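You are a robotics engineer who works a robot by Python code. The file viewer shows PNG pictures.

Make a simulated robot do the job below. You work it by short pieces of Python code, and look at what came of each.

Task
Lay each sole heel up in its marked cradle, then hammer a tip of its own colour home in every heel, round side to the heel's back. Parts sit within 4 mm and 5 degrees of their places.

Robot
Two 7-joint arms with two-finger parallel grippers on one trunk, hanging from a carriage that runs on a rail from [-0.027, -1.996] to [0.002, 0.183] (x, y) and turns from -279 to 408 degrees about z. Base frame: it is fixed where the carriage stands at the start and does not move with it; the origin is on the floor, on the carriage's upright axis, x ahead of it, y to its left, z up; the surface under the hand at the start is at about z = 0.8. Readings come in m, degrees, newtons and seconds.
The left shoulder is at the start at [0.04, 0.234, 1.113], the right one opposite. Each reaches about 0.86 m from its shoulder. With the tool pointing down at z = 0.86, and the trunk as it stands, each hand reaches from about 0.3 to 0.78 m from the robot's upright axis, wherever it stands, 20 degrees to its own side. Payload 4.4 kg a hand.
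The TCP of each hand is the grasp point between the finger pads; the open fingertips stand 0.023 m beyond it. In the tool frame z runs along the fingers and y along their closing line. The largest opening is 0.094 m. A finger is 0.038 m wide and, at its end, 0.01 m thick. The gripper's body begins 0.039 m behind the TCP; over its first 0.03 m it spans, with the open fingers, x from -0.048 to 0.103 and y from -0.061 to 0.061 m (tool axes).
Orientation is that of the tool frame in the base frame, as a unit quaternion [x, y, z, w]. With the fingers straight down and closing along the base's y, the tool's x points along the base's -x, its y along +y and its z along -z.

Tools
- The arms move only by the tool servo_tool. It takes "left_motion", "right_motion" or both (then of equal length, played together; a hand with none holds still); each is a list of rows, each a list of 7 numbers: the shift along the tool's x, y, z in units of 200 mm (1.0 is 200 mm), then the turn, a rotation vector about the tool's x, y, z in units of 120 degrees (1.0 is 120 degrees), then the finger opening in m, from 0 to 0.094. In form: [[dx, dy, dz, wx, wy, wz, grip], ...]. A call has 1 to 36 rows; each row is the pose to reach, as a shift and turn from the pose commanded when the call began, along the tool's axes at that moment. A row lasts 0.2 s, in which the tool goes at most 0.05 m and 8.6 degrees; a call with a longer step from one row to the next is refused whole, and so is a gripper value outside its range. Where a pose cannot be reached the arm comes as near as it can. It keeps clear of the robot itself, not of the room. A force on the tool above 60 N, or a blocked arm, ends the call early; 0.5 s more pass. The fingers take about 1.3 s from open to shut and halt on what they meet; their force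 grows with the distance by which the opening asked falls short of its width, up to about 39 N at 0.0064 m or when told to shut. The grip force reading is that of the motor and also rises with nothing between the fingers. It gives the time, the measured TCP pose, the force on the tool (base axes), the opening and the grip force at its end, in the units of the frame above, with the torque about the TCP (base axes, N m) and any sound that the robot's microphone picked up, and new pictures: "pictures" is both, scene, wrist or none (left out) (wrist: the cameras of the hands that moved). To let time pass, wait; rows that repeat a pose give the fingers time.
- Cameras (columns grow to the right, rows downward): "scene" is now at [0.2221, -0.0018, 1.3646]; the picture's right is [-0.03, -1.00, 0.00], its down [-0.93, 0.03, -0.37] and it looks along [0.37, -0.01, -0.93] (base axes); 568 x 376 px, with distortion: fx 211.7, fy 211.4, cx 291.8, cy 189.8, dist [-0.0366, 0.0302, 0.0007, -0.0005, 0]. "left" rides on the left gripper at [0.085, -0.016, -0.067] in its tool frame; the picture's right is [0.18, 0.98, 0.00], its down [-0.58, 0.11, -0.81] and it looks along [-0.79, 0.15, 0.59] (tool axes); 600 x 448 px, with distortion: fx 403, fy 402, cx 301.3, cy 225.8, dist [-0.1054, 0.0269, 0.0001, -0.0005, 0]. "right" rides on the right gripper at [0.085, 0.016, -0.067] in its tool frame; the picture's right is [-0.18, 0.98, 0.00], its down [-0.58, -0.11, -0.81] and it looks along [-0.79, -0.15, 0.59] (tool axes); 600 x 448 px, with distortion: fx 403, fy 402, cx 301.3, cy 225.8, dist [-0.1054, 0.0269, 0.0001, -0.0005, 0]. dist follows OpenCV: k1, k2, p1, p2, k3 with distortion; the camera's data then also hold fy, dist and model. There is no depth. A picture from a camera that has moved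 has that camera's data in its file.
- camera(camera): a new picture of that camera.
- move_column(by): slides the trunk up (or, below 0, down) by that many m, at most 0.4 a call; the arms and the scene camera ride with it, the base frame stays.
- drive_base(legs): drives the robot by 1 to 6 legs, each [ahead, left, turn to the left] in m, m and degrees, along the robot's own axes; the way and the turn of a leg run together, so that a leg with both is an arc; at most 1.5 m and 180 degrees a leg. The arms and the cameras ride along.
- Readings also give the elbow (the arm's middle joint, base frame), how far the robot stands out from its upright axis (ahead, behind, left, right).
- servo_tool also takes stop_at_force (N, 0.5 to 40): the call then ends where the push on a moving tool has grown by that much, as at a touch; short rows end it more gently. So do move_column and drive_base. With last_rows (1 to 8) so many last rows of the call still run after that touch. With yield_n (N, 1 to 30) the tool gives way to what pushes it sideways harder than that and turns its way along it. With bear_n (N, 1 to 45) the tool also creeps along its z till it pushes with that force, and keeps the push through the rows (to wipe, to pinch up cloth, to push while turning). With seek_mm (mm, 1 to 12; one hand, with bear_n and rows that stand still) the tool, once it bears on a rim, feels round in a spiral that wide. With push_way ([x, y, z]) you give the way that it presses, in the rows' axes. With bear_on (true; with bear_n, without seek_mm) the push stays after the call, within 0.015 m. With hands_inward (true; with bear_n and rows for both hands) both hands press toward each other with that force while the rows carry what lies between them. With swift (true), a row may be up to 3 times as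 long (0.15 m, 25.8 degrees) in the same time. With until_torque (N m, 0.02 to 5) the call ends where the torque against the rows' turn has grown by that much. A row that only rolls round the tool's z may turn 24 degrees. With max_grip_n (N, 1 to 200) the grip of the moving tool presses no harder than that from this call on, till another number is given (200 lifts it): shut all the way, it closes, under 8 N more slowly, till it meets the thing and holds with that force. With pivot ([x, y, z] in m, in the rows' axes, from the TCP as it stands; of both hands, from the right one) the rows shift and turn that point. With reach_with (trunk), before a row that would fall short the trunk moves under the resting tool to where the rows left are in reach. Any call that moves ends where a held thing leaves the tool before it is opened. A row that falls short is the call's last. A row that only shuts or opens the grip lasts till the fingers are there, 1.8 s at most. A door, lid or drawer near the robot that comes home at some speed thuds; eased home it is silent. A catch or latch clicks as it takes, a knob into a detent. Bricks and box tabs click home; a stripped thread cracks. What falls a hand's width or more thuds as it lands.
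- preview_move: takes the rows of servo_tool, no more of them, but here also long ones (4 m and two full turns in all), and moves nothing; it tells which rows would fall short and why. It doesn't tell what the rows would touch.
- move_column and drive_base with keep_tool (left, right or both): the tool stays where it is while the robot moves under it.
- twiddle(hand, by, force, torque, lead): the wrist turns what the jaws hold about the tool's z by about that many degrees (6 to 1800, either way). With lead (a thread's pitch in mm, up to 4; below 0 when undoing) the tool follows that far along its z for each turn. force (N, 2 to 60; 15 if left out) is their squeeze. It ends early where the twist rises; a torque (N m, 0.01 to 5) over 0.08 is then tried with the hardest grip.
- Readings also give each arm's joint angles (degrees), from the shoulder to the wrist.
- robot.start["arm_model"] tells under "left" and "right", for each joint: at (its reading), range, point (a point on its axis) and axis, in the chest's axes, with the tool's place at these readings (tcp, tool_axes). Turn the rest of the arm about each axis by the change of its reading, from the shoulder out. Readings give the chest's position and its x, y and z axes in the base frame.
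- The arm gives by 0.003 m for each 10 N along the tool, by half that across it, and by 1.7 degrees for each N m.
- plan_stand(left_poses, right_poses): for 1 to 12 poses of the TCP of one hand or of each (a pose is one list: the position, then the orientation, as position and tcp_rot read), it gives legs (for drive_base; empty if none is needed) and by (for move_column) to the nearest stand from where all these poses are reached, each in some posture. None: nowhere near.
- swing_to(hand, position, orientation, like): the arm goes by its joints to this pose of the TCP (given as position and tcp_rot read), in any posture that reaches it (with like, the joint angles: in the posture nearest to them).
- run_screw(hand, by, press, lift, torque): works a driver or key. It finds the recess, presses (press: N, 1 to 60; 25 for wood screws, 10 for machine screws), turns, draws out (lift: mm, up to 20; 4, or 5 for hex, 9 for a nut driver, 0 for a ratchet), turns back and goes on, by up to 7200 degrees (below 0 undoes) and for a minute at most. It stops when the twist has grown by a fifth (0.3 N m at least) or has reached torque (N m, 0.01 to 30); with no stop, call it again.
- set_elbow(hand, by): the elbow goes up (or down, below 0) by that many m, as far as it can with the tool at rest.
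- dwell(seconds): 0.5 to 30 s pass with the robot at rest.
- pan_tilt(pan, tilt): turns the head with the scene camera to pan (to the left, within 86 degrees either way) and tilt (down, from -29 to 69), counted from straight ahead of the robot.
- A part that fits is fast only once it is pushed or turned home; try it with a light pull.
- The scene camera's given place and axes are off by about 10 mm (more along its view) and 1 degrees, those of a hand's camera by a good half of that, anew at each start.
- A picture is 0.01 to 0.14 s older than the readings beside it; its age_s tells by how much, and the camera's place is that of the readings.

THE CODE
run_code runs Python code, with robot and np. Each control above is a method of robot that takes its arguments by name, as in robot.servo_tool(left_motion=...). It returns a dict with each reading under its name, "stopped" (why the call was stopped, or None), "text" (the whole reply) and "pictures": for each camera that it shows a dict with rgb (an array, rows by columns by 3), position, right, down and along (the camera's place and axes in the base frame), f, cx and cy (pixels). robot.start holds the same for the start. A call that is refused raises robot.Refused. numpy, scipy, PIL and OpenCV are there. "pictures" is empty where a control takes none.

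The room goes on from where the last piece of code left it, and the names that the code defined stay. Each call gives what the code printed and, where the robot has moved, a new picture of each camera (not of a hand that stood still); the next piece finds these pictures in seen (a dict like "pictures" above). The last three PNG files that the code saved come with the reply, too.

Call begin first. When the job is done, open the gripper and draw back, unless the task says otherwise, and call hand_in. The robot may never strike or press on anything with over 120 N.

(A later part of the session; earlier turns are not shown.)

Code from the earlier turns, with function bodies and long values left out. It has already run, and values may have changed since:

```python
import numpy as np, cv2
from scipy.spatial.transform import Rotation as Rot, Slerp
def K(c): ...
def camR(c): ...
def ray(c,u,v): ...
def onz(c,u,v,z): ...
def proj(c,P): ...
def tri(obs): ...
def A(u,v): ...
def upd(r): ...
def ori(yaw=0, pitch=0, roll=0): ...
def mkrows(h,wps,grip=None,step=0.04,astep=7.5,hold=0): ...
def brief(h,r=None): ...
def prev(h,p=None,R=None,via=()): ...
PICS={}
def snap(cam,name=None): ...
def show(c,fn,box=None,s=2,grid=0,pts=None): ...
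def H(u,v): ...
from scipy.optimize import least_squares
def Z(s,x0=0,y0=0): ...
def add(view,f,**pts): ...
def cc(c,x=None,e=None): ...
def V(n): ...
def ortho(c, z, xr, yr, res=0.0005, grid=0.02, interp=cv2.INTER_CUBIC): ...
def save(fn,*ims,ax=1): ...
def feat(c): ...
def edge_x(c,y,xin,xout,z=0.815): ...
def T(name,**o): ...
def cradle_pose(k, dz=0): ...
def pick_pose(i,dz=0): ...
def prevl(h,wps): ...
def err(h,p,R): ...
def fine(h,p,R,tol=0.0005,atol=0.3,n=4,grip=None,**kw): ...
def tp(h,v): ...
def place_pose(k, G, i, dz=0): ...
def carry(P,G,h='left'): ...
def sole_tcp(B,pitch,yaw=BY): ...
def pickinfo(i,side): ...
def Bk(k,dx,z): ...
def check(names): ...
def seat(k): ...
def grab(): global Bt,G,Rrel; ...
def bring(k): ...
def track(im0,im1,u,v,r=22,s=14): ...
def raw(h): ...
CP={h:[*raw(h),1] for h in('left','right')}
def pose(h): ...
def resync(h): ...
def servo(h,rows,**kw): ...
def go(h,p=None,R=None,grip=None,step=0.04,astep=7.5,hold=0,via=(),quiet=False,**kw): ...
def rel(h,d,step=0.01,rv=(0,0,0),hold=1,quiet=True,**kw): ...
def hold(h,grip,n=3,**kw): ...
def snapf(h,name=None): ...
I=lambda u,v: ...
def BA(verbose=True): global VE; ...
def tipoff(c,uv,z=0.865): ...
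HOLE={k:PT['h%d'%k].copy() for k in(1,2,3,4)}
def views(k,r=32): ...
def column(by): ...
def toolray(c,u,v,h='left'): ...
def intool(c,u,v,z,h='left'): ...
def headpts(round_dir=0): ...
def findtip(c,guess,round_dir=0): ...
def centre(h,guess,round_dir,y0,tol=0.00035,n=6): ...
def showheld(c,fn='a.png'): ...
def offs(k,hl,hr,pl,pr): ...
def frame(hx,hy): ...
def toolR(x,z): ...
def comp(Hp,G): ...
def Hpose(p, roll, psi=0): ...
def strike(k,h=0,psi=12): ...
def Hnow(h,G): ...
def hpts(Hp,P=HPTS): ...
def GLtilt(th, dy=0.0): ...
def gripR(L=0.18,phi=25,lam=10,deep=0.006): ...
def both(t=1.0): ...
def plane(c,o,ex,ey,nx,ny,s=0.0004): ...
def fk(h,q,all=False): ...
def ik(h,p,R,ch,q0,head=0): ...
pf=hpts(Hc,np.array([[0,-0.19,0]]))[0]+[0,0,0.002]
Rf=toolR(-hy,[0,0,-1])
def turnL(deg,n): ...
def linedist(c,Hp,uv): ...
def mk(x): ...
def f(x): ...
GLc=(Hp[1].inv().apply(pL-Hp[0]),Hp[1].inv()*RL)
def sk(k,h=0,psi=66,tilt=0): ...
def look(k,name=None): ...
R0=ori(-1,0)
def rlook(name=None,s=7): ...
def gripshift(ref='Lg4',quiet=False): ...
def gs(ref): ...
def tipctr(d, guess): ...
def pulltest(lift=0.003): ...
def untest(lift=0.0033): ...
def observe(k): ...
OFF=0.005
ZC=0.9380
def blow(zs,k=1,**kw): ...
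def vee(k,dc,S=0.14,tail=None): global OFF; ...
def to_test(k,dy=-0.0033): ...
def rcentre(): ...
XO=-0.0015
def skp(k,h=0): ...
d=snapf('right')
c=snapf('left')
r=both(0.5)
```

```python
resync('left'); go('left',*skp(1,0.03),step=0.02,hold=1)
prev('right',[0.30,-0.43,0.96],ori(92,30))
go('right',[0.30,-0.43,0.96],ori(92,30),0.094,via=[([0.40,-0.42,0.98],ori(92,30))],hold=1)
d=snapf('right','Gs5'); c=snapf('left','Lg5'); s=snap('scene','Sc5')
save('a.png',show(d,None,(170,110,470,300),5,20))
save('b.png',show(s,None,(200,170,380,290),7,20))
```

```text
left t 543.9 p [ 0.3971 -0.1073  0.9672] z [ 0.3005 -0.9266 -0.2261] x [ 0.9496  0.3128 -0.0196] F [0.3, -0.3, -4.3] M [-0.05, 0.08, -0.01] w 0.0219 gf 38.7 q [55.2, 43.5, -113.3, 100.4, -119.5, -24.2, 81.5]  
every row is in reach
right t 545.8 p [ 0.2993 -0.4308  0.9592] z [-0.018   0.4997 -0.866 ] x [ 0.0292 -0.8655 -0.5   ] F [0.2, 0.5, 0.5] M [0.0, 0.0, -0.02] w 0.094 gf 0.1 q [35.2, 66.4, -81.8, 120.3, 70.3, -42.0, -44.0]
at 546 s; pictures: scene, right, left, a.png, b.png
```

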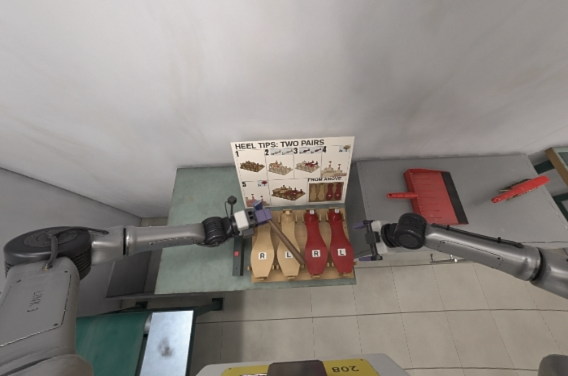

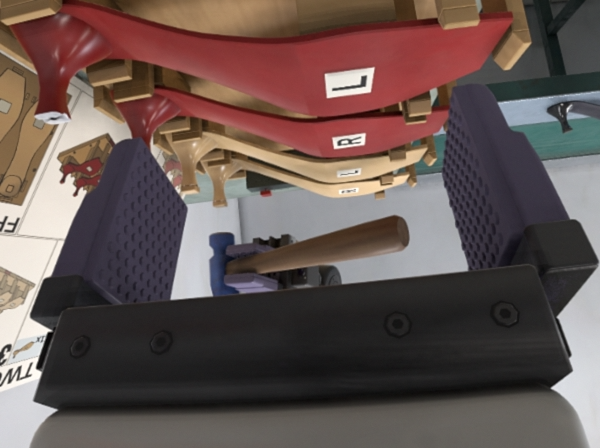

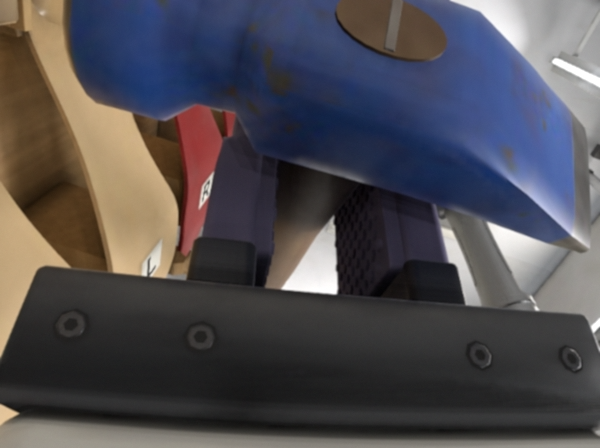

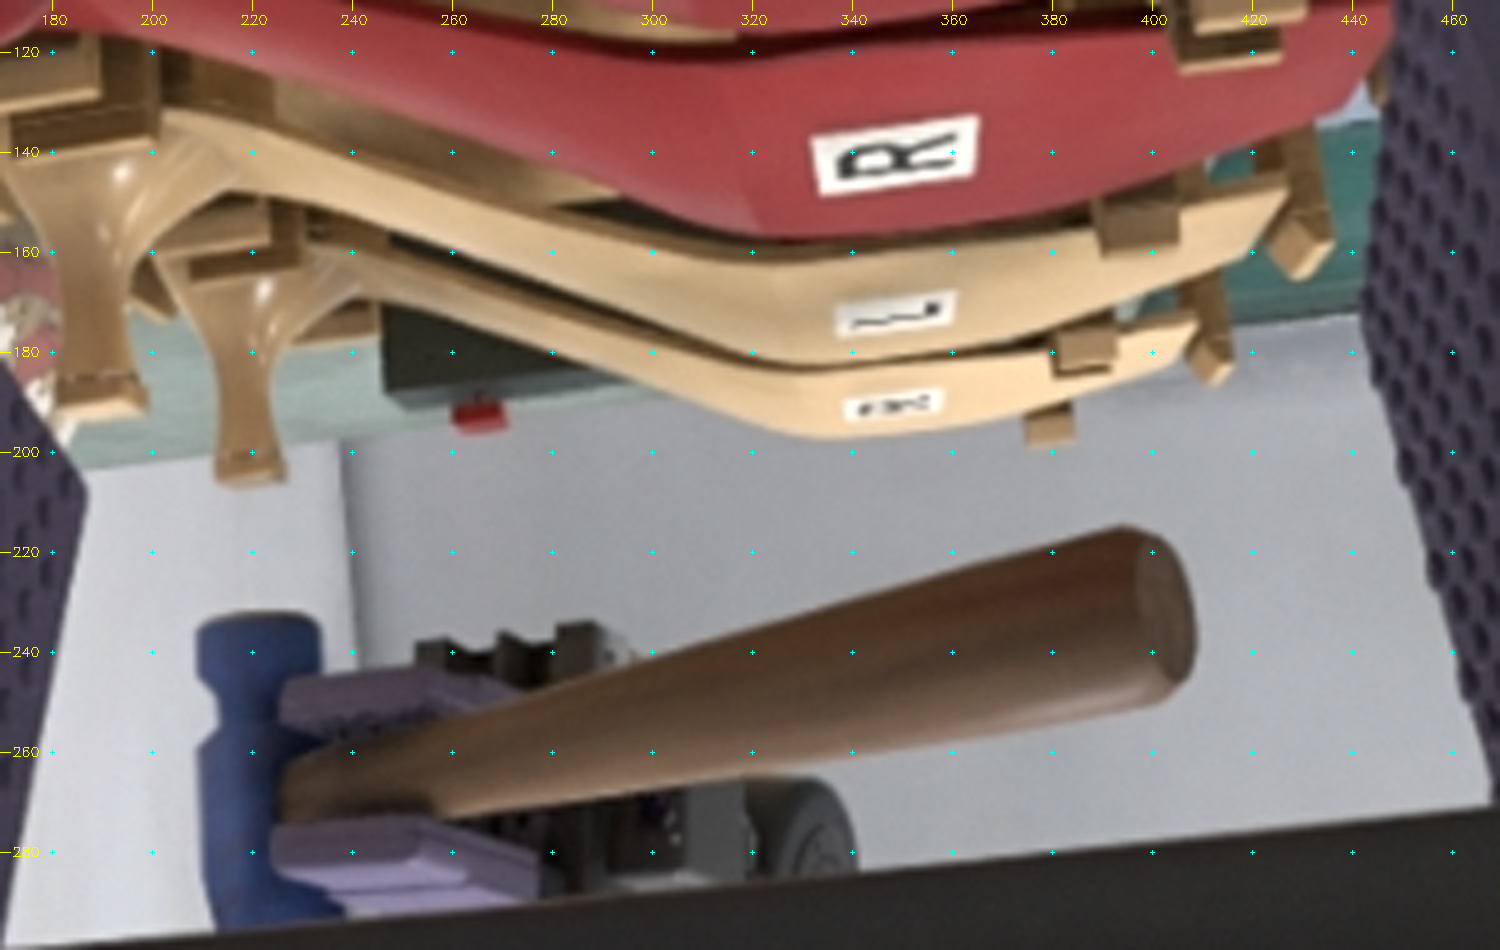

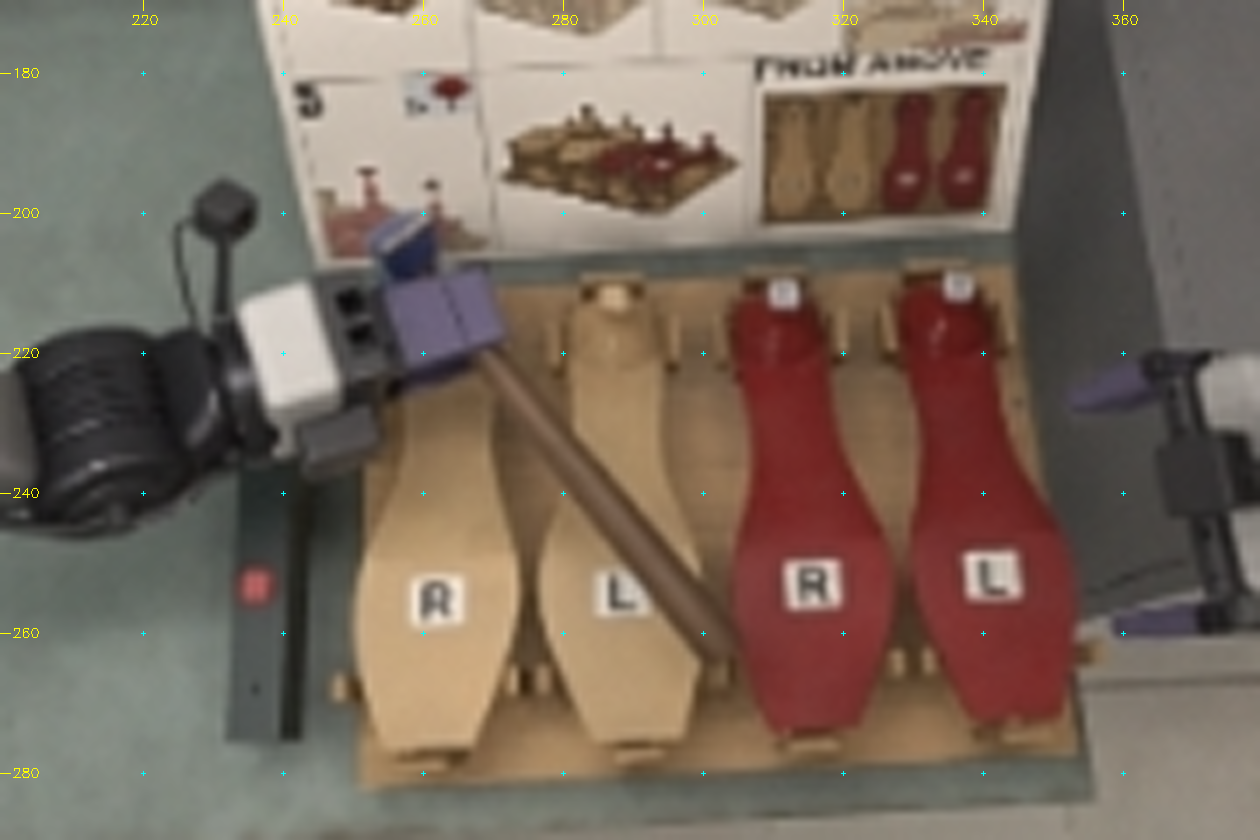

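```python
c1,c2,c3=cc(PICS['Gs5']),cc(PICS['Lg5']),cc(PICS['Sc5'])
print('tip1 pred',proj(c1,HOLE[1]+[0,0,0.005]),'scene heels',proj(c3,np.array([HOLE[3],HOLE[4],HOLE[2]+[0,0,.005]])))
ds=np.array([[311.3,211.3],[336.3,210.5],[287.2,211.8]])-proj(c3,np.array([HOLE[3],HOLE[4],HOLE[2]+[0,0,.005]])); print(ds); ds=ds.mean(0)
dr=np.array([219.6,205])-proj(c1,HOLE[1]+[0,0,0.005])[0]; print(dr)
Hb=Hnow('left',GLc)
def f(x):
    Hp=mk(x)
    r=[*(proj(c1,hpts(Hp,np.array([[0.0455,0,0],[0,-0.243,0]])))+dr-[[221.3,232.7],[403,232]]).ravel()]
    r+=[*(0.15*(proj(c2,hpts(Hp,np.array([[-0.051,0,-0.0146],[0,0.015,0]])))-[[588,250],[391,26]]).ravel())]
    r+=[*(proj(c3,hpts(Hp,np.array([[0,-0.243,0]])))[0]+ds-[302.5,263.5])]
    r+=[linedist(c1,Hp,np.array((280,258.5))-dr)]
    return np.array(r)
s=least_squares(f,np.zeros(6),x_scale=[1e-3]*3+[.02]*3); print(np.round(s.x[:3]*1000,1),np.round(np.degrees(s.x[3:6]),1),np.round(s.fun,1))
Hp=mk(s.x); pL,RL=pose('left'); G2=(Hp[1].inv().apply(pL-Hp[0]),Hp[1].inv()*RL); print(G2)
print('hammer axes',np.round(Hp[1].as_matrix(),3)); print('face, butt',hpts(Hp,np.array([[0.0455,0,0],[0,-0.243,0]])))
print('in tool',np.round(RL.inv().apply(hpts(Hp,np.array([[0,0,0],[0.0455,0,0],[0,-0.02,0],[0,-0.06,0]]))-pL)*1000,1))
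```

```text
tip1 pred [[220.7245 204.149 ]] scene heels [[311.347  211.5441]
 [336.3029 210.489 ]
 [287.1257 212.237 ]]
[[-0.047  -0.2441]
 [-0.0029  0.011 ]
 [ 0.0743 -0.437 ]]
[-1.1245  0.851 ]
[ -1.1   6.5 -12.4] [-13.6   1.9   2.8] [-0.4  0.2  0.7 -0.4  2.1  0.3 -1.2 -0.1  1.9 -0.3 -0.1]
(array([-0.0015, -0.044 , -0.0055]), Rotation.from_matrix(array([[ 0.0572, -0.981 ,  0.1852],
                            [ 0.9415, -0.0087, -0.3368],
                            [ 0.332 ,  0.1936,  0.9232]])))
hammer axes [[ 0.023  0.792  0.61 ]
 [ 0.051  0.608 -0.792]
 [-0.998  0.049 -0.027]]
face, butt [[ 0.4364 -0.0825  0.9223]
 [ 0.2429 -0.2326  0.9558]]
in tool [[ 43.3  -0.8  -9.4]
 [ 45.9 -45.4  -1. ]
 [ 24.5  -0.6  -2.7]
 [-13.2  -0.3  10.8]]
at 546 s; pictures: none, as the robot has not moved
```

```python
GLc=G2; OFF=0.0; XO=0.0; PSI=43; UP=7
def sk(k,h=0):
    R=Hpose([0,0,0],90,PSI)[1]; R=Rot.from_rotvec(np.cross(R.apply([0,-1,0]),[0,0,1])*np.radians(UP))*R
    return HOLE[k]+[0,0,0.005+h]-R.apply([0.0455,0,0]),R
Hs=sk(1); p,R=comp(Hs,GLc); n=np.cross(R.apply([0,1,0]),Hs[1].apply([0,1,0])); n/=np.linalg.norm(n); SD=np.array([0,0,1.])-0.8*n[2]*n; SD/=SD[2]
print(p,np.round(R.as_matrix(),2),'SD',SD,'butt',hpts(Hs,np.array([[0,-0.243,0]])))
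ZC=p[2]+0.002
def skp(k,h=0):
    p,R=comp(sk(k,0),GLc); p=p+OFF*n*np.sign(n@R.apply([0,0,1]))*[1,1,0]+[XO,0,0]; p[2]=ZC; return p+h*SD,R
go('left',*skp(1,0.008),via=[skp(1,0.04)],step=0.02,astep=4,hold=1)
r=rel('left',[0,0,-0.016],step=0.002,hold=0,stop_at_force=4,quiet=False)
c=snapf('left','Lc3'); d=snapf('right'); 
th=np.linspace(0,2*np.pi,25)[:-1]; RIM=np.c_[0.0435+0*th,0.015*np.cos(th),0.015*np.sin(th)]
save('a.png',show(d,None,(170,130,430,300),3.96,20)[:672],show(c,None,(0,0,300,224),3,0,np.r_[proj(c,hpts(Hnow('left',GLc),RIM)),proj(c,HOLE[1]+[0,0,0.005]+headpts(0))]))
```

```text
[ 0.4027 -0.1148  0.9418] [[ 0.88  0.22  0.43]
 [ 0.45 -0.05 -0.89]
 [-0.17  0.97 -0.14]] SD [ 0.1111 -0.1087  1.    ] butt [[ 0.2719 -0.2631  0.9646]]
left t 547.3 p [ 0.4043 -0.1152  0.9512] z [ 0.4314 -0.8909 -0.1423] x [ 0.8757  0.4514 -0.1716] F [-0.8, -0.1, -6.3] M [-0.07, 0.11, 0.03] w 0.0219 gf 38.8 q [46.9, 41.3, -106.6, 96.3, -111.7, -29.2, 80.7]  
left t 549.2 p [ 0.4071 -0.1154  0.9433] z [ 0.4314 -0.8909 -0.1423] x [ 0.8757  0.4514 -0.1716] F [-0.7, 0.6, -3.0] M [-0.04, 0.0, -0.04] w 0.0219 gf 38.9 q [46.7, 40.8, -107.0, 95.1, -112.3, -29.9, 81.2] STOP stopped in row 7 (left hand): the force on the tool changed by as much as was asked; the commanded pose now lies on the row's line, as far along as the tool got
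at 549 s; pictures: scene, left, a.png
```

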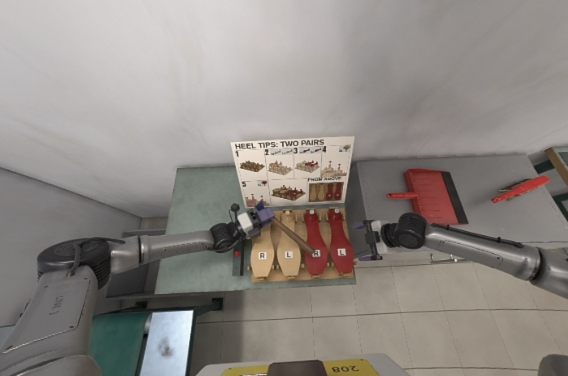

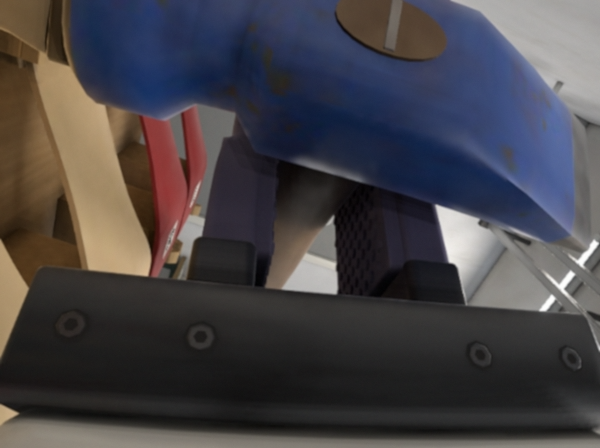

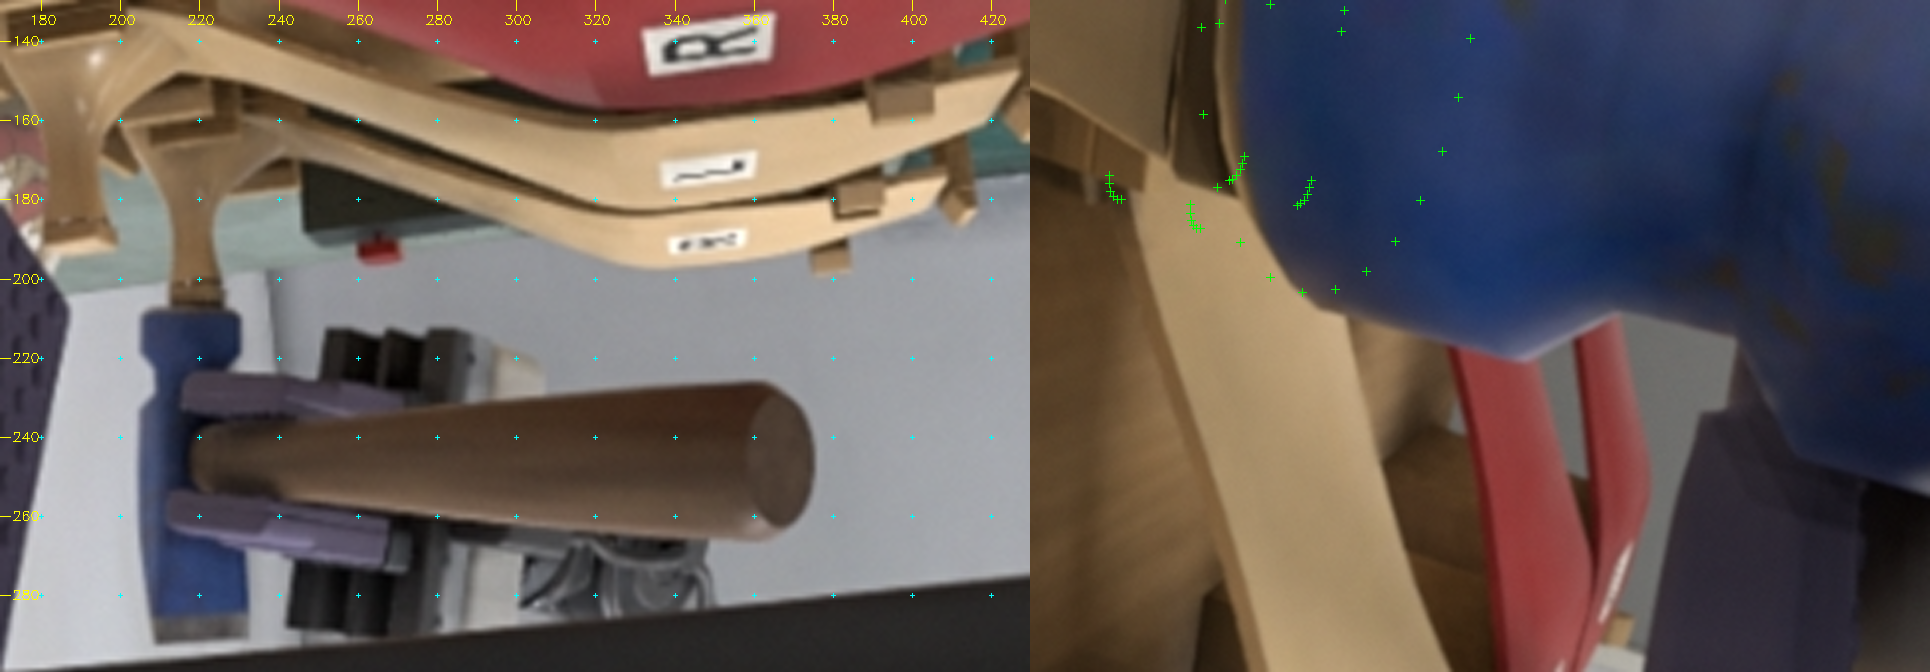

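```python
ZC=0.9437
def stay(k,d,h=0.08,over=0.0,n=2,pic=False):
    global OFF
    go('left',*skp(k,h),step=0.03,hold=1,quiet=True); snapf('left','prev')
    p,R=pose('left'); keep=[p.copy(),R,CP['left'][2]]; row=lambda t:[*(R.inv().apply(t)/0.2),0,0,0,0.0]
    rows=[row(-(h+d+over)*SD)]+[row(-(h+d)*SD)]*n
    r=upd(robot.servo_tool(left_motion=rows,swift=True))
    x=[l for l in r['text'].split('\n') if not l.startswith(('left_','right','time','trunk','robot x','stands','chest','head pan','left joints'))]
    print('d',d,'F',r['left_ft_force'],'M',r['left_moment'],'z',round(r['left_position'][2]-ZC,4),'xy',np.round(np.array(r['left_position'])-skp(k,0)[0],4)[:2],'w',r['left_grip_width'],'gf',r['left_grip_force'],x,r['stopped'])
    if pic:
        dd=snap('right'); c=snap('left'); save('a.png',show(dd,None,(170,130,430,300),3.96,20)[:672],show(c,None,None,1.5))
    if r['stopped']:
        upd(robot.servo_tool(left_motion=[row(0.03*SD),row(0.06*SD),row(0.06*SD)])); resync('left')
    else:
        upd(robot.servo_tool(left_motion=[row((h+d)*SD*f) for f in (1/3,2/3,1,1)])); CP['left']=keep
    s=gs('prev'); OFF+=float(s[0,1])/4000; print('   shift',np.round(s.astype(float),1).tolist(),'OFF',round(OFF,4)); return r,s
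r,s=stay(1,0.015,pic=True)
```

```text
d 0.015 F [-4.7, -2.7, 30.0] M [0.56, -0.91, 0.02] z -0.0045 xy [-0.0037  0.0028] w 0.0222 gf 39.1 [] None
   shift [[1.3, 0.6], [1.5, 4.1]] OFF 0.0002
at 553 s; pictures: scene, left, a.png
```

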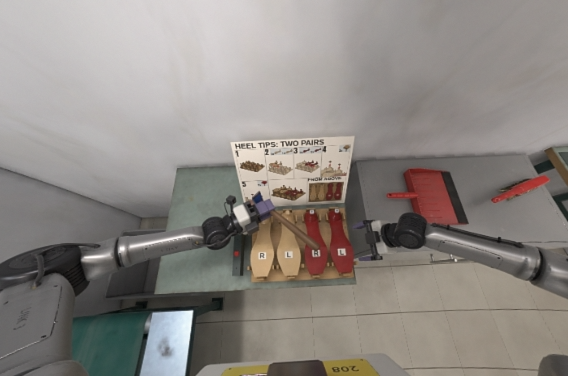

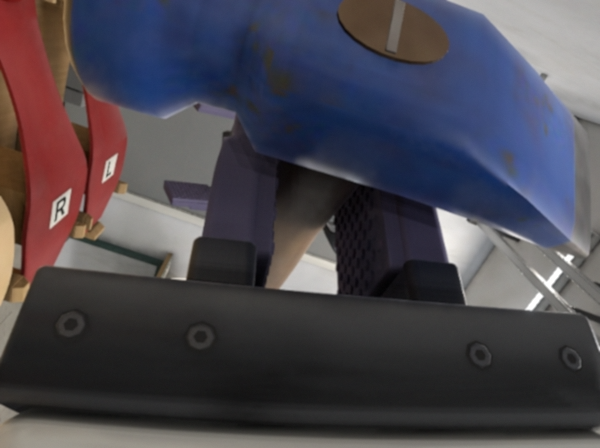

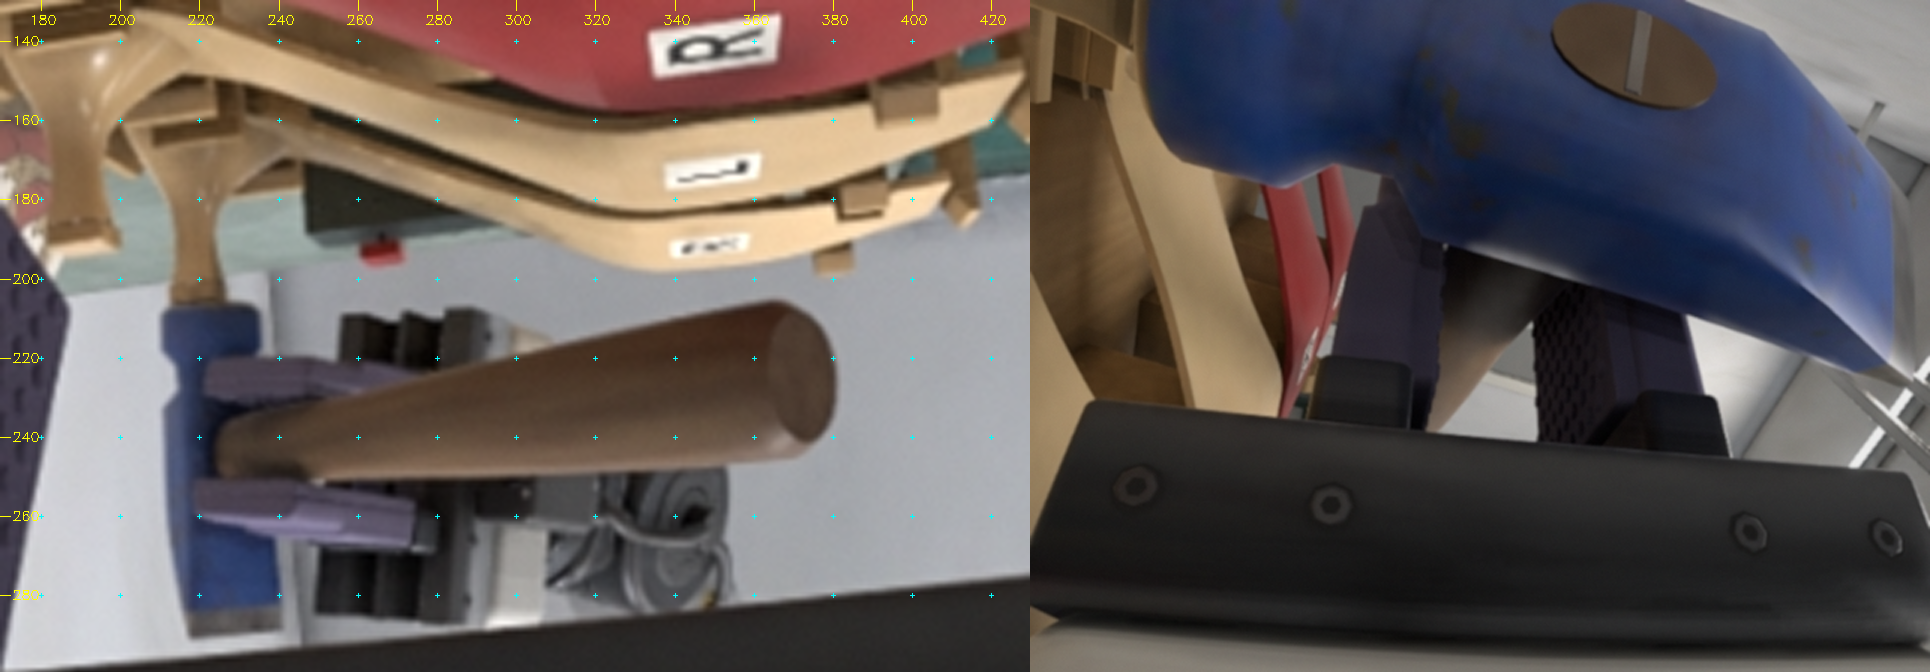

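```python
XO=0.002
r,s=stay(1,0.018,h=0.10)
if not r['stopped']: r,s=stay(1,0.020,h=0.10,pic=True)
```

```text
d 0.018 F [-5.7, -6.1, 41.5] M [0.69, -0.95, -0.07] z -0.0061 xy [0.0023 0.0003] w 0.0222 gf 39.3 [] None
   shift [[-0.3, 16.4], [2.8, 12.0]] OFF 0.0042
d 0.02 F [-5.1, -3.2, 32.8] M [0.7, -0.74, -0.01] z -0.006 xy [ 0.0005 -0.    ] w 0.0218 gf 38.6 [] None
   shift [[-1.3, 11.0], [0.6, 6.7]] OFF 0.007
at 559 s; pictures: scene, left, a.png
```

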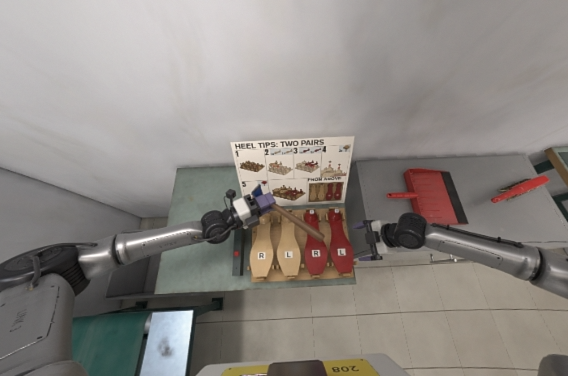

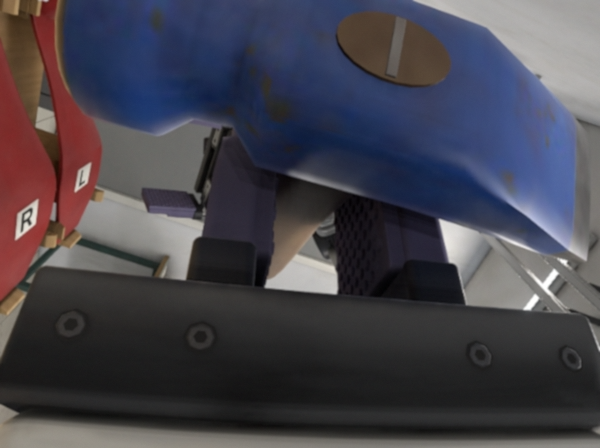

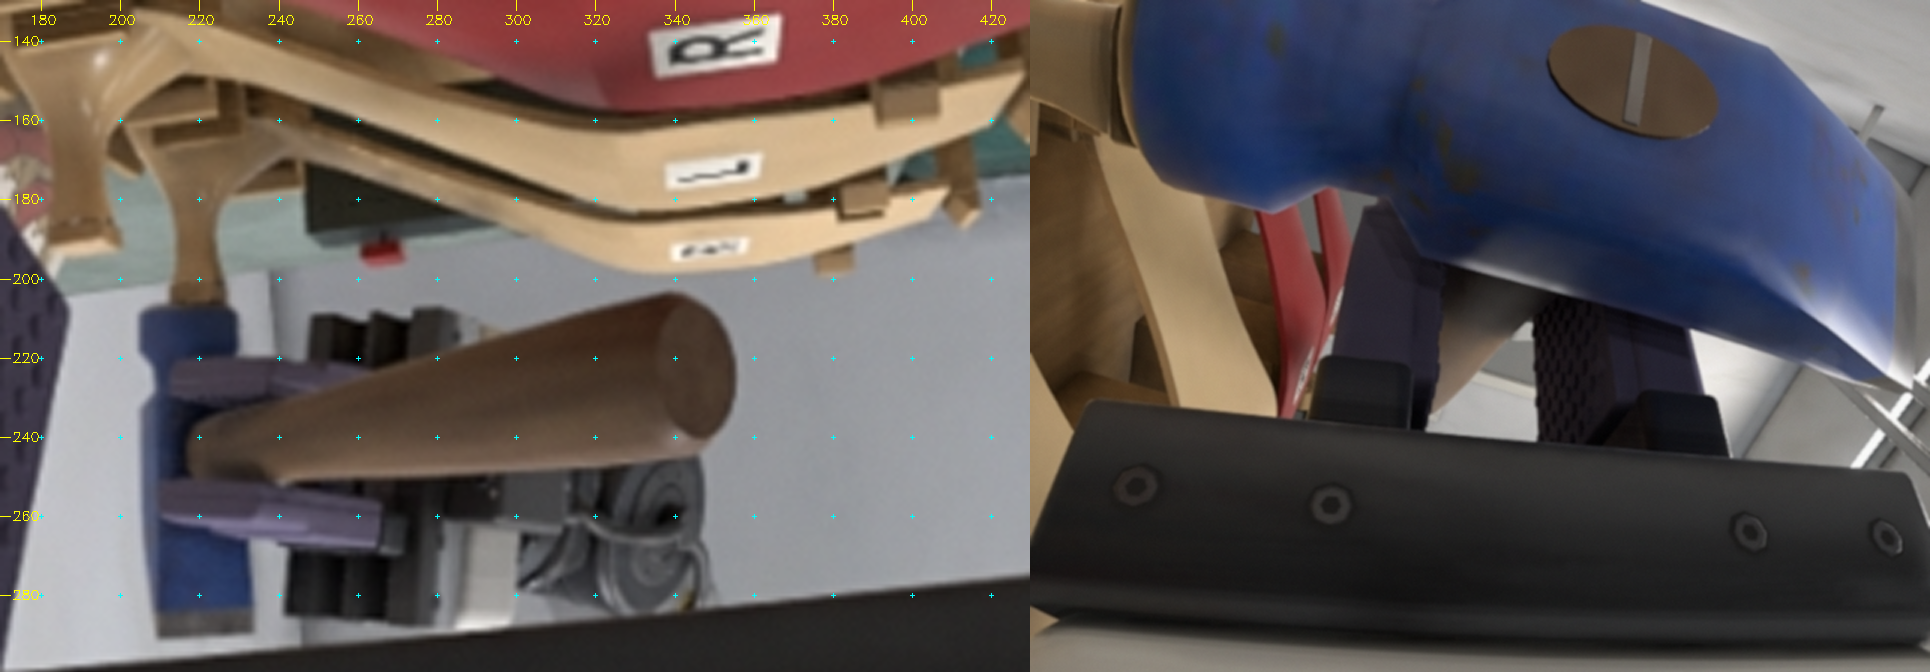

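```python
def park(k=1):
    p,R=skp(1,0.12); go('left',p+[0,{1:0.17,2:0.10}.get(k,0.05),0.0],Rot.from_euler('z',-25,degrees=True)*R,step=0.04,astep=5,quiet=True)
def to_test(k,dy=-0.0027):
    park(k); y=HOLE[k][1]+dy; x=HOLE[k][0]
    go('right',[x,y,0.935],R0,0.034,via=[([0.40,pose('right')[0][1]+0.04,0.99],ori(65,15)),([0.43,y-0.03,0.975],ori(10,0))],hold=0,quiet=True)
    go('right',[x,y,0.9092],R0,0.034,step=0.01,hold=1)
def pulltest(lift=0.003):
    hold('right',0.0,8,max_grip_n=12)
    a=rlook('Pt0',6); z0=raw('right')[0][2]
    r=rel('right',[0,0,lift],step=0.0005,hold=2,quiet=False,stop_at_force=3); print('lifted',raw('right')[0][2]-z0)
    b=rlook('Pt1',6); save('a.png',a,b)
to_test(1); save('b.png',rlook()); rcentre(); pulltest()
```

```text
right t 565.3 p [ 0.4325 -0.0937  0.9092] z [-0.001  0.    -1.   ] x [-0.9999  0.0171  0.001 ] F [-0.8, -0.1, -0.9] M [0.01, 0.03, -0.01] w 0.034 gf 0.1 q [39.6, -2.1, -72.1, 70.7, 37.0, -87.6, 66.4]  
[10 -4] 0.89
[ 3 -2] 0.96
right t 569.3 p [ 0.4325 -0.0922  0.909 ] z [-0.0027  0.     -1.    ] x [-0.9999  0.0164  0.0027] F [-1.4, 1.6, 0.9] M [-0.02, 0.03, -0.05] w 0.0145 gf 10.5 q [39.6, -2.6, -72.0, 70.1, 37.0, -87.5, 66.2]  
right t 571.3 p [ 0.4325 -0.0924  0.9119] z [-0.0034  0.     -1.    ] x [-0.9999  0.0163  0.0034] F [-1.1, 0.7, -0.8] M [0.0, 0.03, 0.0] w 0.0145 gf 10.7 q [39.7, -2.3, -71.9, 71.0, 37.1, -88.1, 66.5]  
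lifted 0.0027000000000000357
at 571 s; pictures: scene, right, left, b.png, a.png
```

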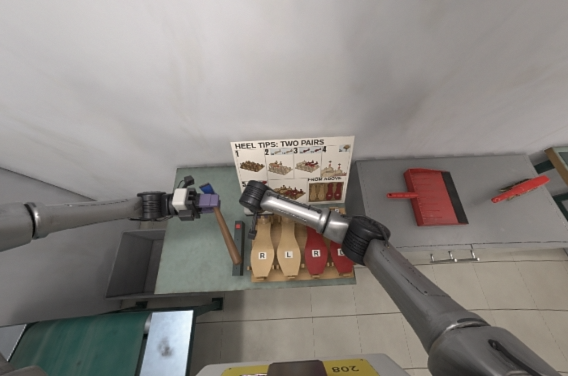

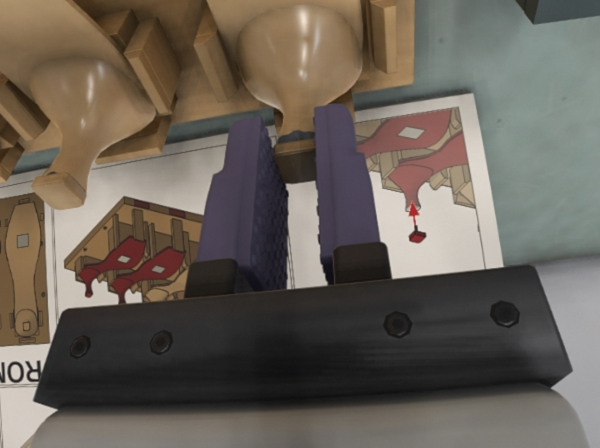

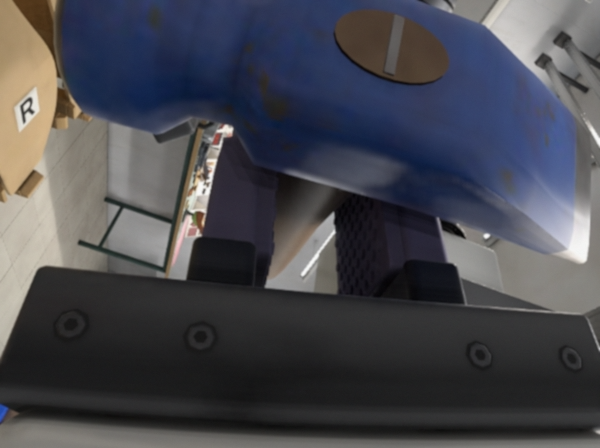

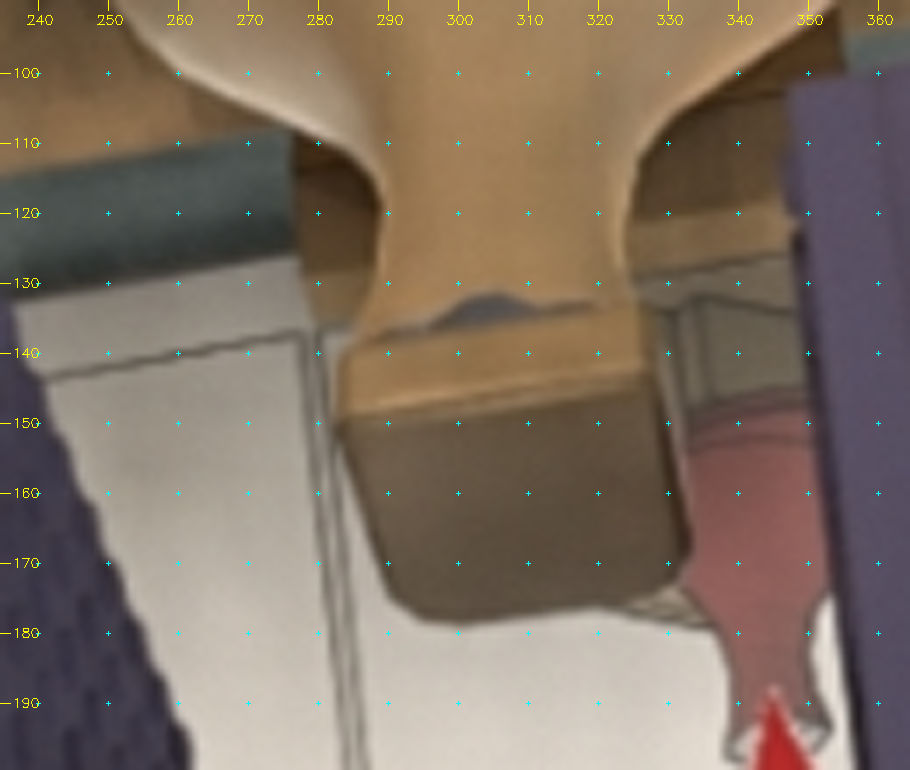

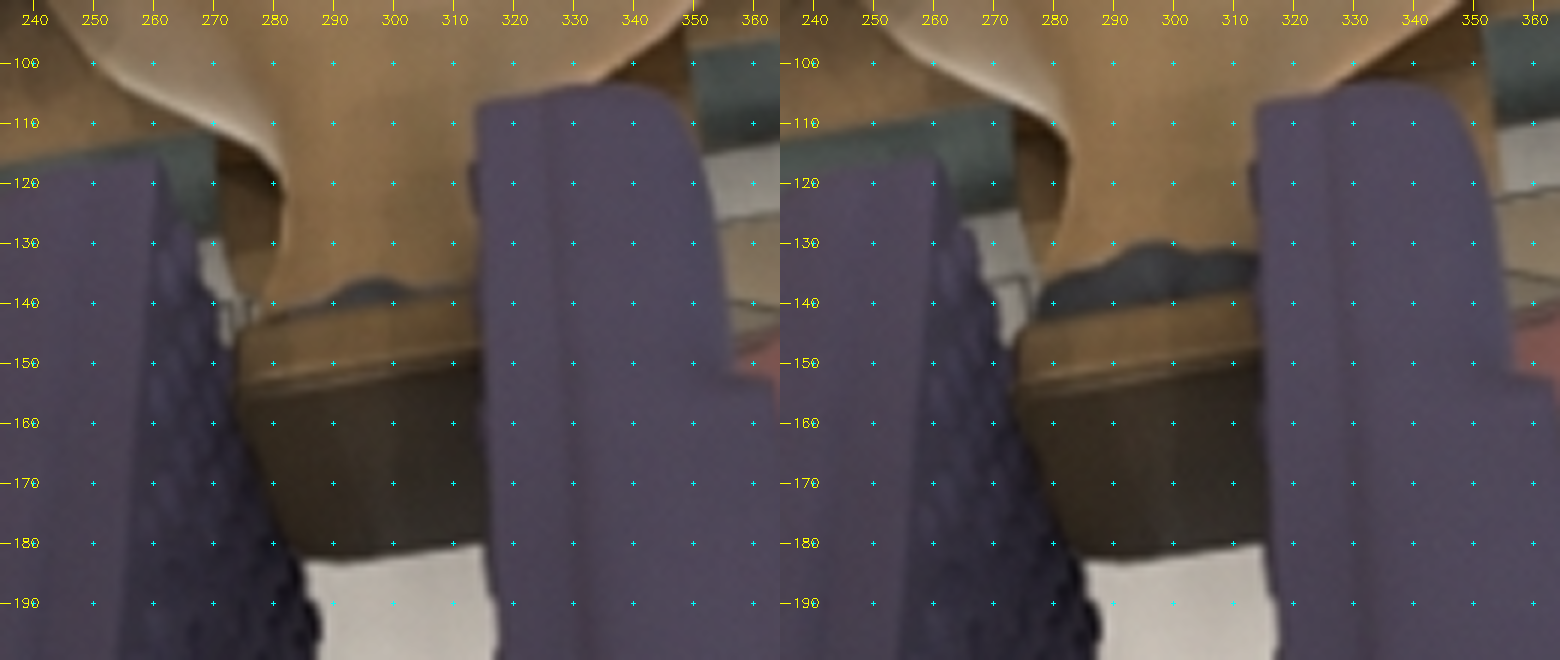

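```python
a=untest(0.003); save('b.png',a)
go('right',[0.44,-0.42,1.10],ori(80,30),0.09,via=[([0.43,-0.16,1.0],ori(15,0)),([0.43,-0.32,1.05],ori(60,15))],hold=1)
def rotG(G,deg,pv=(-0.013,0,0.0108)):
    # hammer turned in the tool about the closing line
    RH=G[1].inv(); o=-RH.apply(G[0]); pv=np.array(pv); Q=Rot.from_euler('y',-deg,degrees=True); o=pv+Q.apply(o-pv); RH=Q*RH
    return -RH.inv().apply(o),RH.inv()
GLc=rotG(G2,-8)
HA=Hpose([0.53,-0.02,1.07],90,30)
prevl('left',[comp(HA,GLc)])
go('left',*comp(HA,GLc),step=0.03,astep=5,hold=1)
d=snapf('right','Gs6'); c=snapf('left','Lg6'); s=snap('scene','Sc6')
HP=np.array([[0.0455,0,0],[0,-0.243,0],[-0.051,0,0.0146],[-0.051,0,-0.0146],[0,0.015,0]])
save('a.png',show(d,None,(290,140,470,300),4.5,20,proj(d,hpts(Hnow('left',GLc),HP))),show(s,None,(200,130,320,220),8,20,proj(s,hpts(Hnow('left',GLc),HP))))
```

```text
right t 572.9 p [ 0.4324 -0.0923  0.9088] z [-0.0041  0.     -1.    ] x [-0.9999  0.016   0.0041] F [-0.7, 0.3, 0.4] M [-0.01, 0.09, 0.02] w 0.0145 gf 10.6 q [39.6, -2.5, -71.9, 70.3, 37.0, -87.6, 66.2]  
right t 574.7 p [ 0.4326 -0.0924  0.909 ] z [-0.0035  0.     -1.    ] x [-0.9999  0.016   0.0035] F [0.4, -0.2, -0.2] M [0.01, 0.02, 0.01] w 0.0342 gf 0.0 q [39.6, -2.4, -72.0, 70.5, 36.6, -87.5, 66.3]  
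right t 579.4 p [ 0.4403 -0.4204  1.1007] z [ 0.0868  0.4943 -0.8649] x [-0.1513 -0.8516 -0.5019] F [-0.2, 0.3, -0.5] M [0.0, -0.01, -0.01] w 0.0895 gf 0.0 q [46.6, 59.8, -61.9, 116.2, 83.0, -63.4, -32.6]  
left every row is in reach
left t 581.3 p [ 0.5059 -0.0553  1.0715] z [ 0.5195 -0.8363 -0.1754] x [ 0.8389  0.5382 -0.0815] F [-0.4, -0.5, -4.8] M [-0.08, 0.11, -0.04] w 0.0215 gf 39.2 q [60.9, 51.2, -101.1, 103.7, -107.4, -17.1, 84.8]
at 581 s; pictures: scene, right, left, b.png, a.png
```

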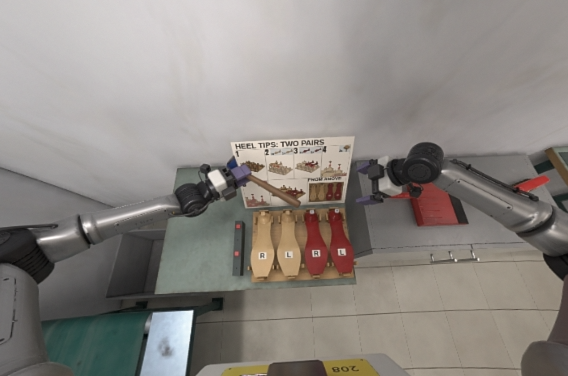

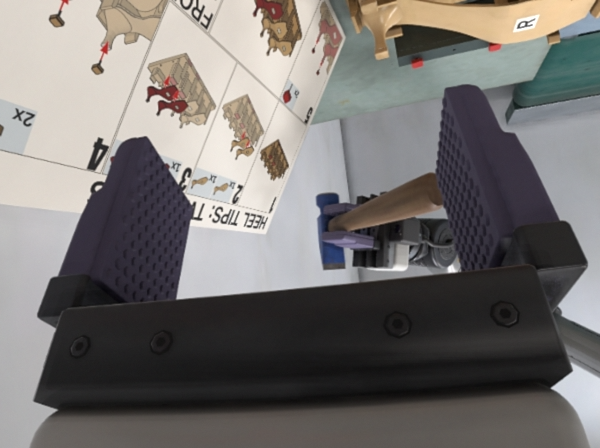

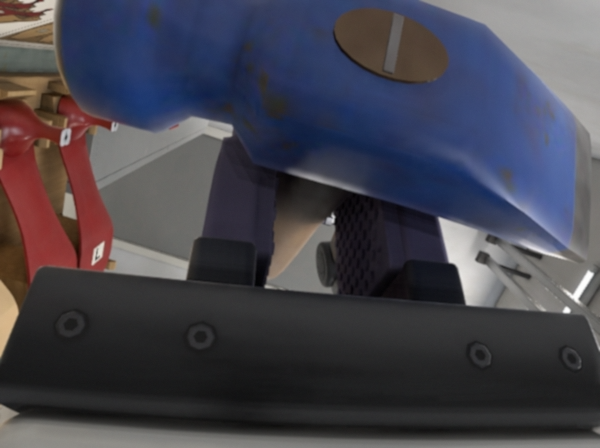

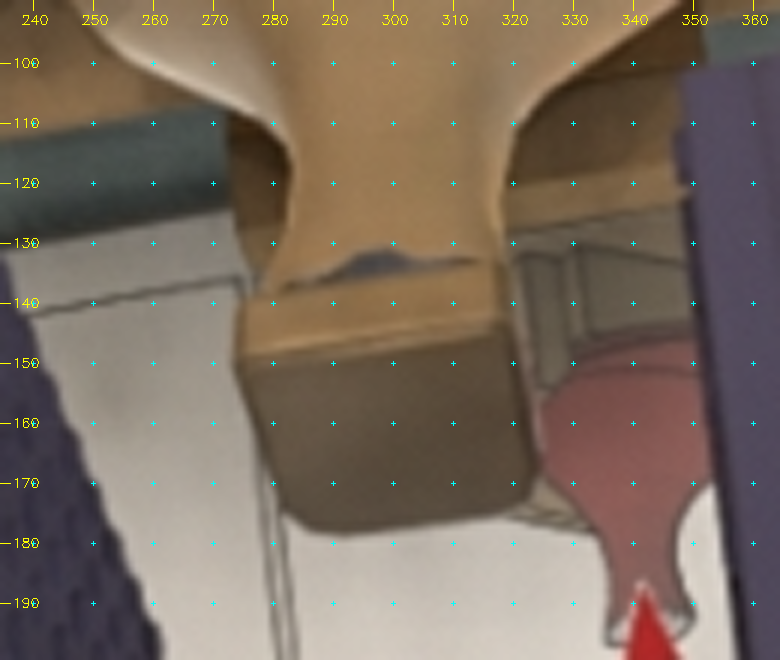

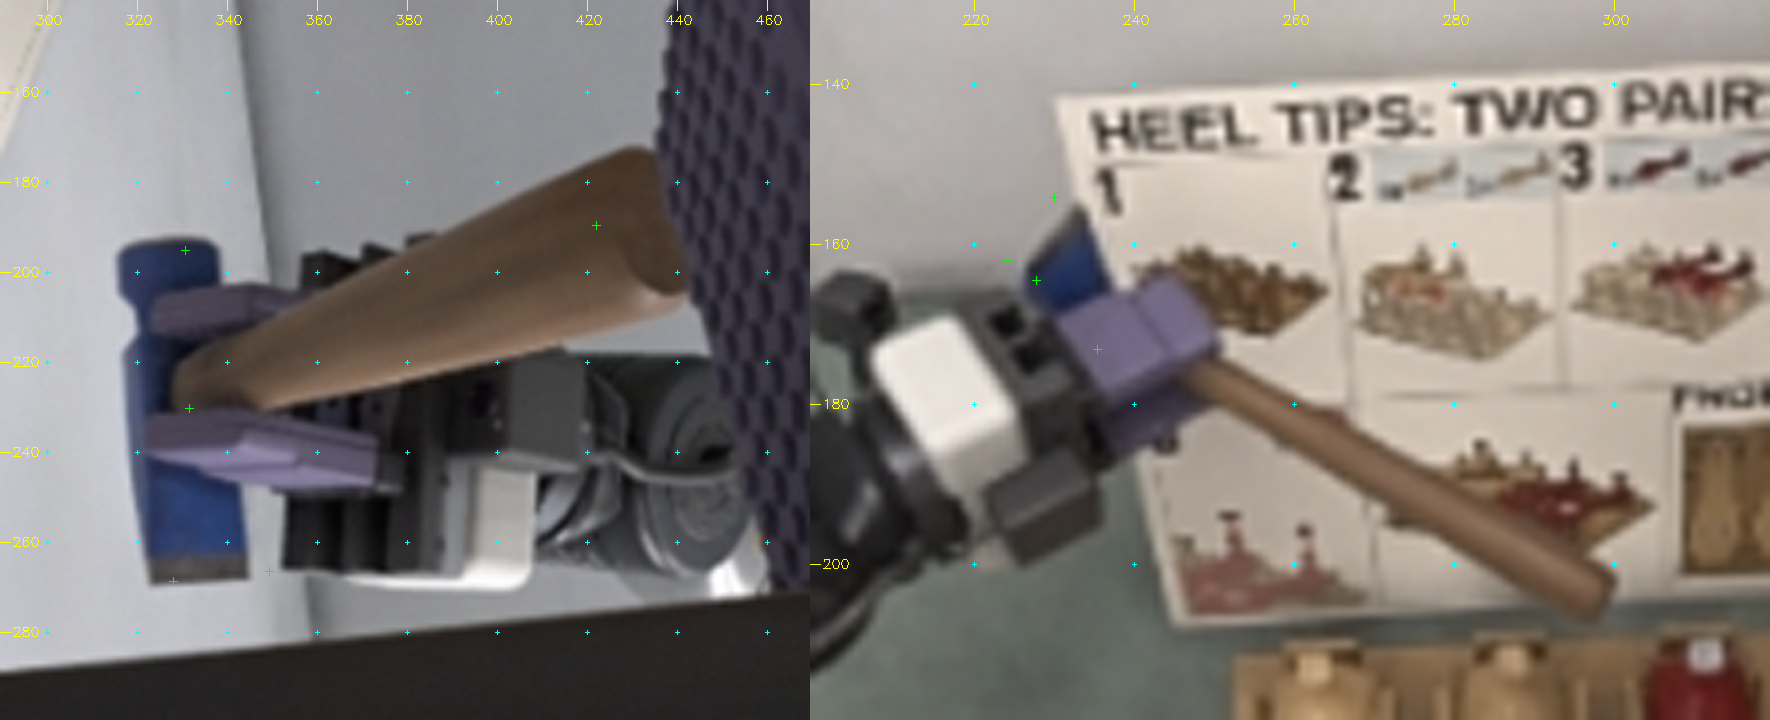

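```python
def fitH(obs,G0,lines=()):
    Hb=Hnow('left',G0); m=lambda x:(Hb[0]+Hb[1].apply(x[:3]),Hb[1]*Rot.from_rotvec(x[3:6]))
    def f(x):
        Hp=m(x); r=[]
        for n,P,uv,w in obs: r+=list(w*(proj(cc(PICS[n]),hpts(Hp,np.array([P],float)))[0]-uv))
        for n,uv,w in lines: r.append(w*linedist(cc(PICS[n]),Hp,uv))
        return np.array(r)
    s=least_squares(f,np.zeros(6),x_scale=[1e-3]*3+[.02]*3); Hp=m(s.x); pL,RL=pose('left'); G=(Hp[1].inv().apply(pL-Hp[0]),Hp[1].inv()*RL)
    print('res',np.round(s.fun,1)); M=G[1].as_matrix(); print('lam',np.degrees(np.arcsin(M[1,2])).round(1),'phi',np.degrees(np.arcsin(M[2,1])).round(1))
    print('in tool',np.round(RL.inv().apply(hpts(Hp,np.array([[0,0,0],[0.0455,0,0],[0,-0.02,0],[0,-0.06,0]]))-pL)*1000,1).tolist()); return G
FACE,BUTT,PP,PM,EYE=[0.0455,0,0],[0,-0.243,0],[-0.052,0,0.014],[-0.052,0,-0.014],[0,0.015,0]
G3=fitH([('Gs6',FACE,(327,192.8),1),('Gs6',PP,(323,269.5),1),('Gs6',PM,(344.7,268),1),('Gs6',BUTT,(437,189),.5),('Sc6',PP,(233,155.5),1),('Sc6',PM,(226.7,163),1),('Sc6',BUTT,(298.5,203.5),1),('Lg6',EYE,(391,46),.2),('Lg6',PM,(580,262),.1)],GLc)
GLc=G3
def fork_above():
    global pf,Rf
    Hc=Hnow('left',GLc); hy=Hc[1].apply([0,1,0]); hy[2]=0; hy/=np.linalg.norm(hy)
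    pf=hpts(Hc,np.array([[0,-0.19,0]]))[0]+[0,0,0.002]; Rf=toolR(-hy,[0,0,-1])
    go('right',pf+[0,0,0.062],Rf,0.06,via=[([0.43,-0.33,1.135],ori(75,15))],hold=1)
    c=snapf('right'); save('a.png',show(c,None,None,1.5,0,proj(c,hpts(Hnow('left',GLc),np.c_[np.zeros(8),-np.linspace(0.05,0.22,8),np.zeros(8)]))))
fork_above()
```

```text
res [-0.7  1.8  0.4 -0.  -1.  -0.5 -0.2 -0.2 -1.3 -0.4 -0.9 -0.8  1.8  1.6 -1.3  0.6  1.2 -0.4]
lam -23.5 phi 10.5
in tool [[40.8, 0.1, -9.5], [44.3, -44.6, -2.0], [22.5, 0.0, -1.5], [-14.2, -0.0, 14.4]]
right t 583.4 p [ 0.4283 -0.182   1.134 ] z [ 0.0018 -0.0006 -1.    ] x [-0.5615 -0.8275 -0.0006] F [0.6, -0.2, -0.1] M [0.02, -0.02, 0.01] w 0.0627 gf 0.1 q [65.7, 16.1, -78.0, 106.5, 68.4, -100.8, 29.8]
at 583 s; pictures: scene, right, a.png
```

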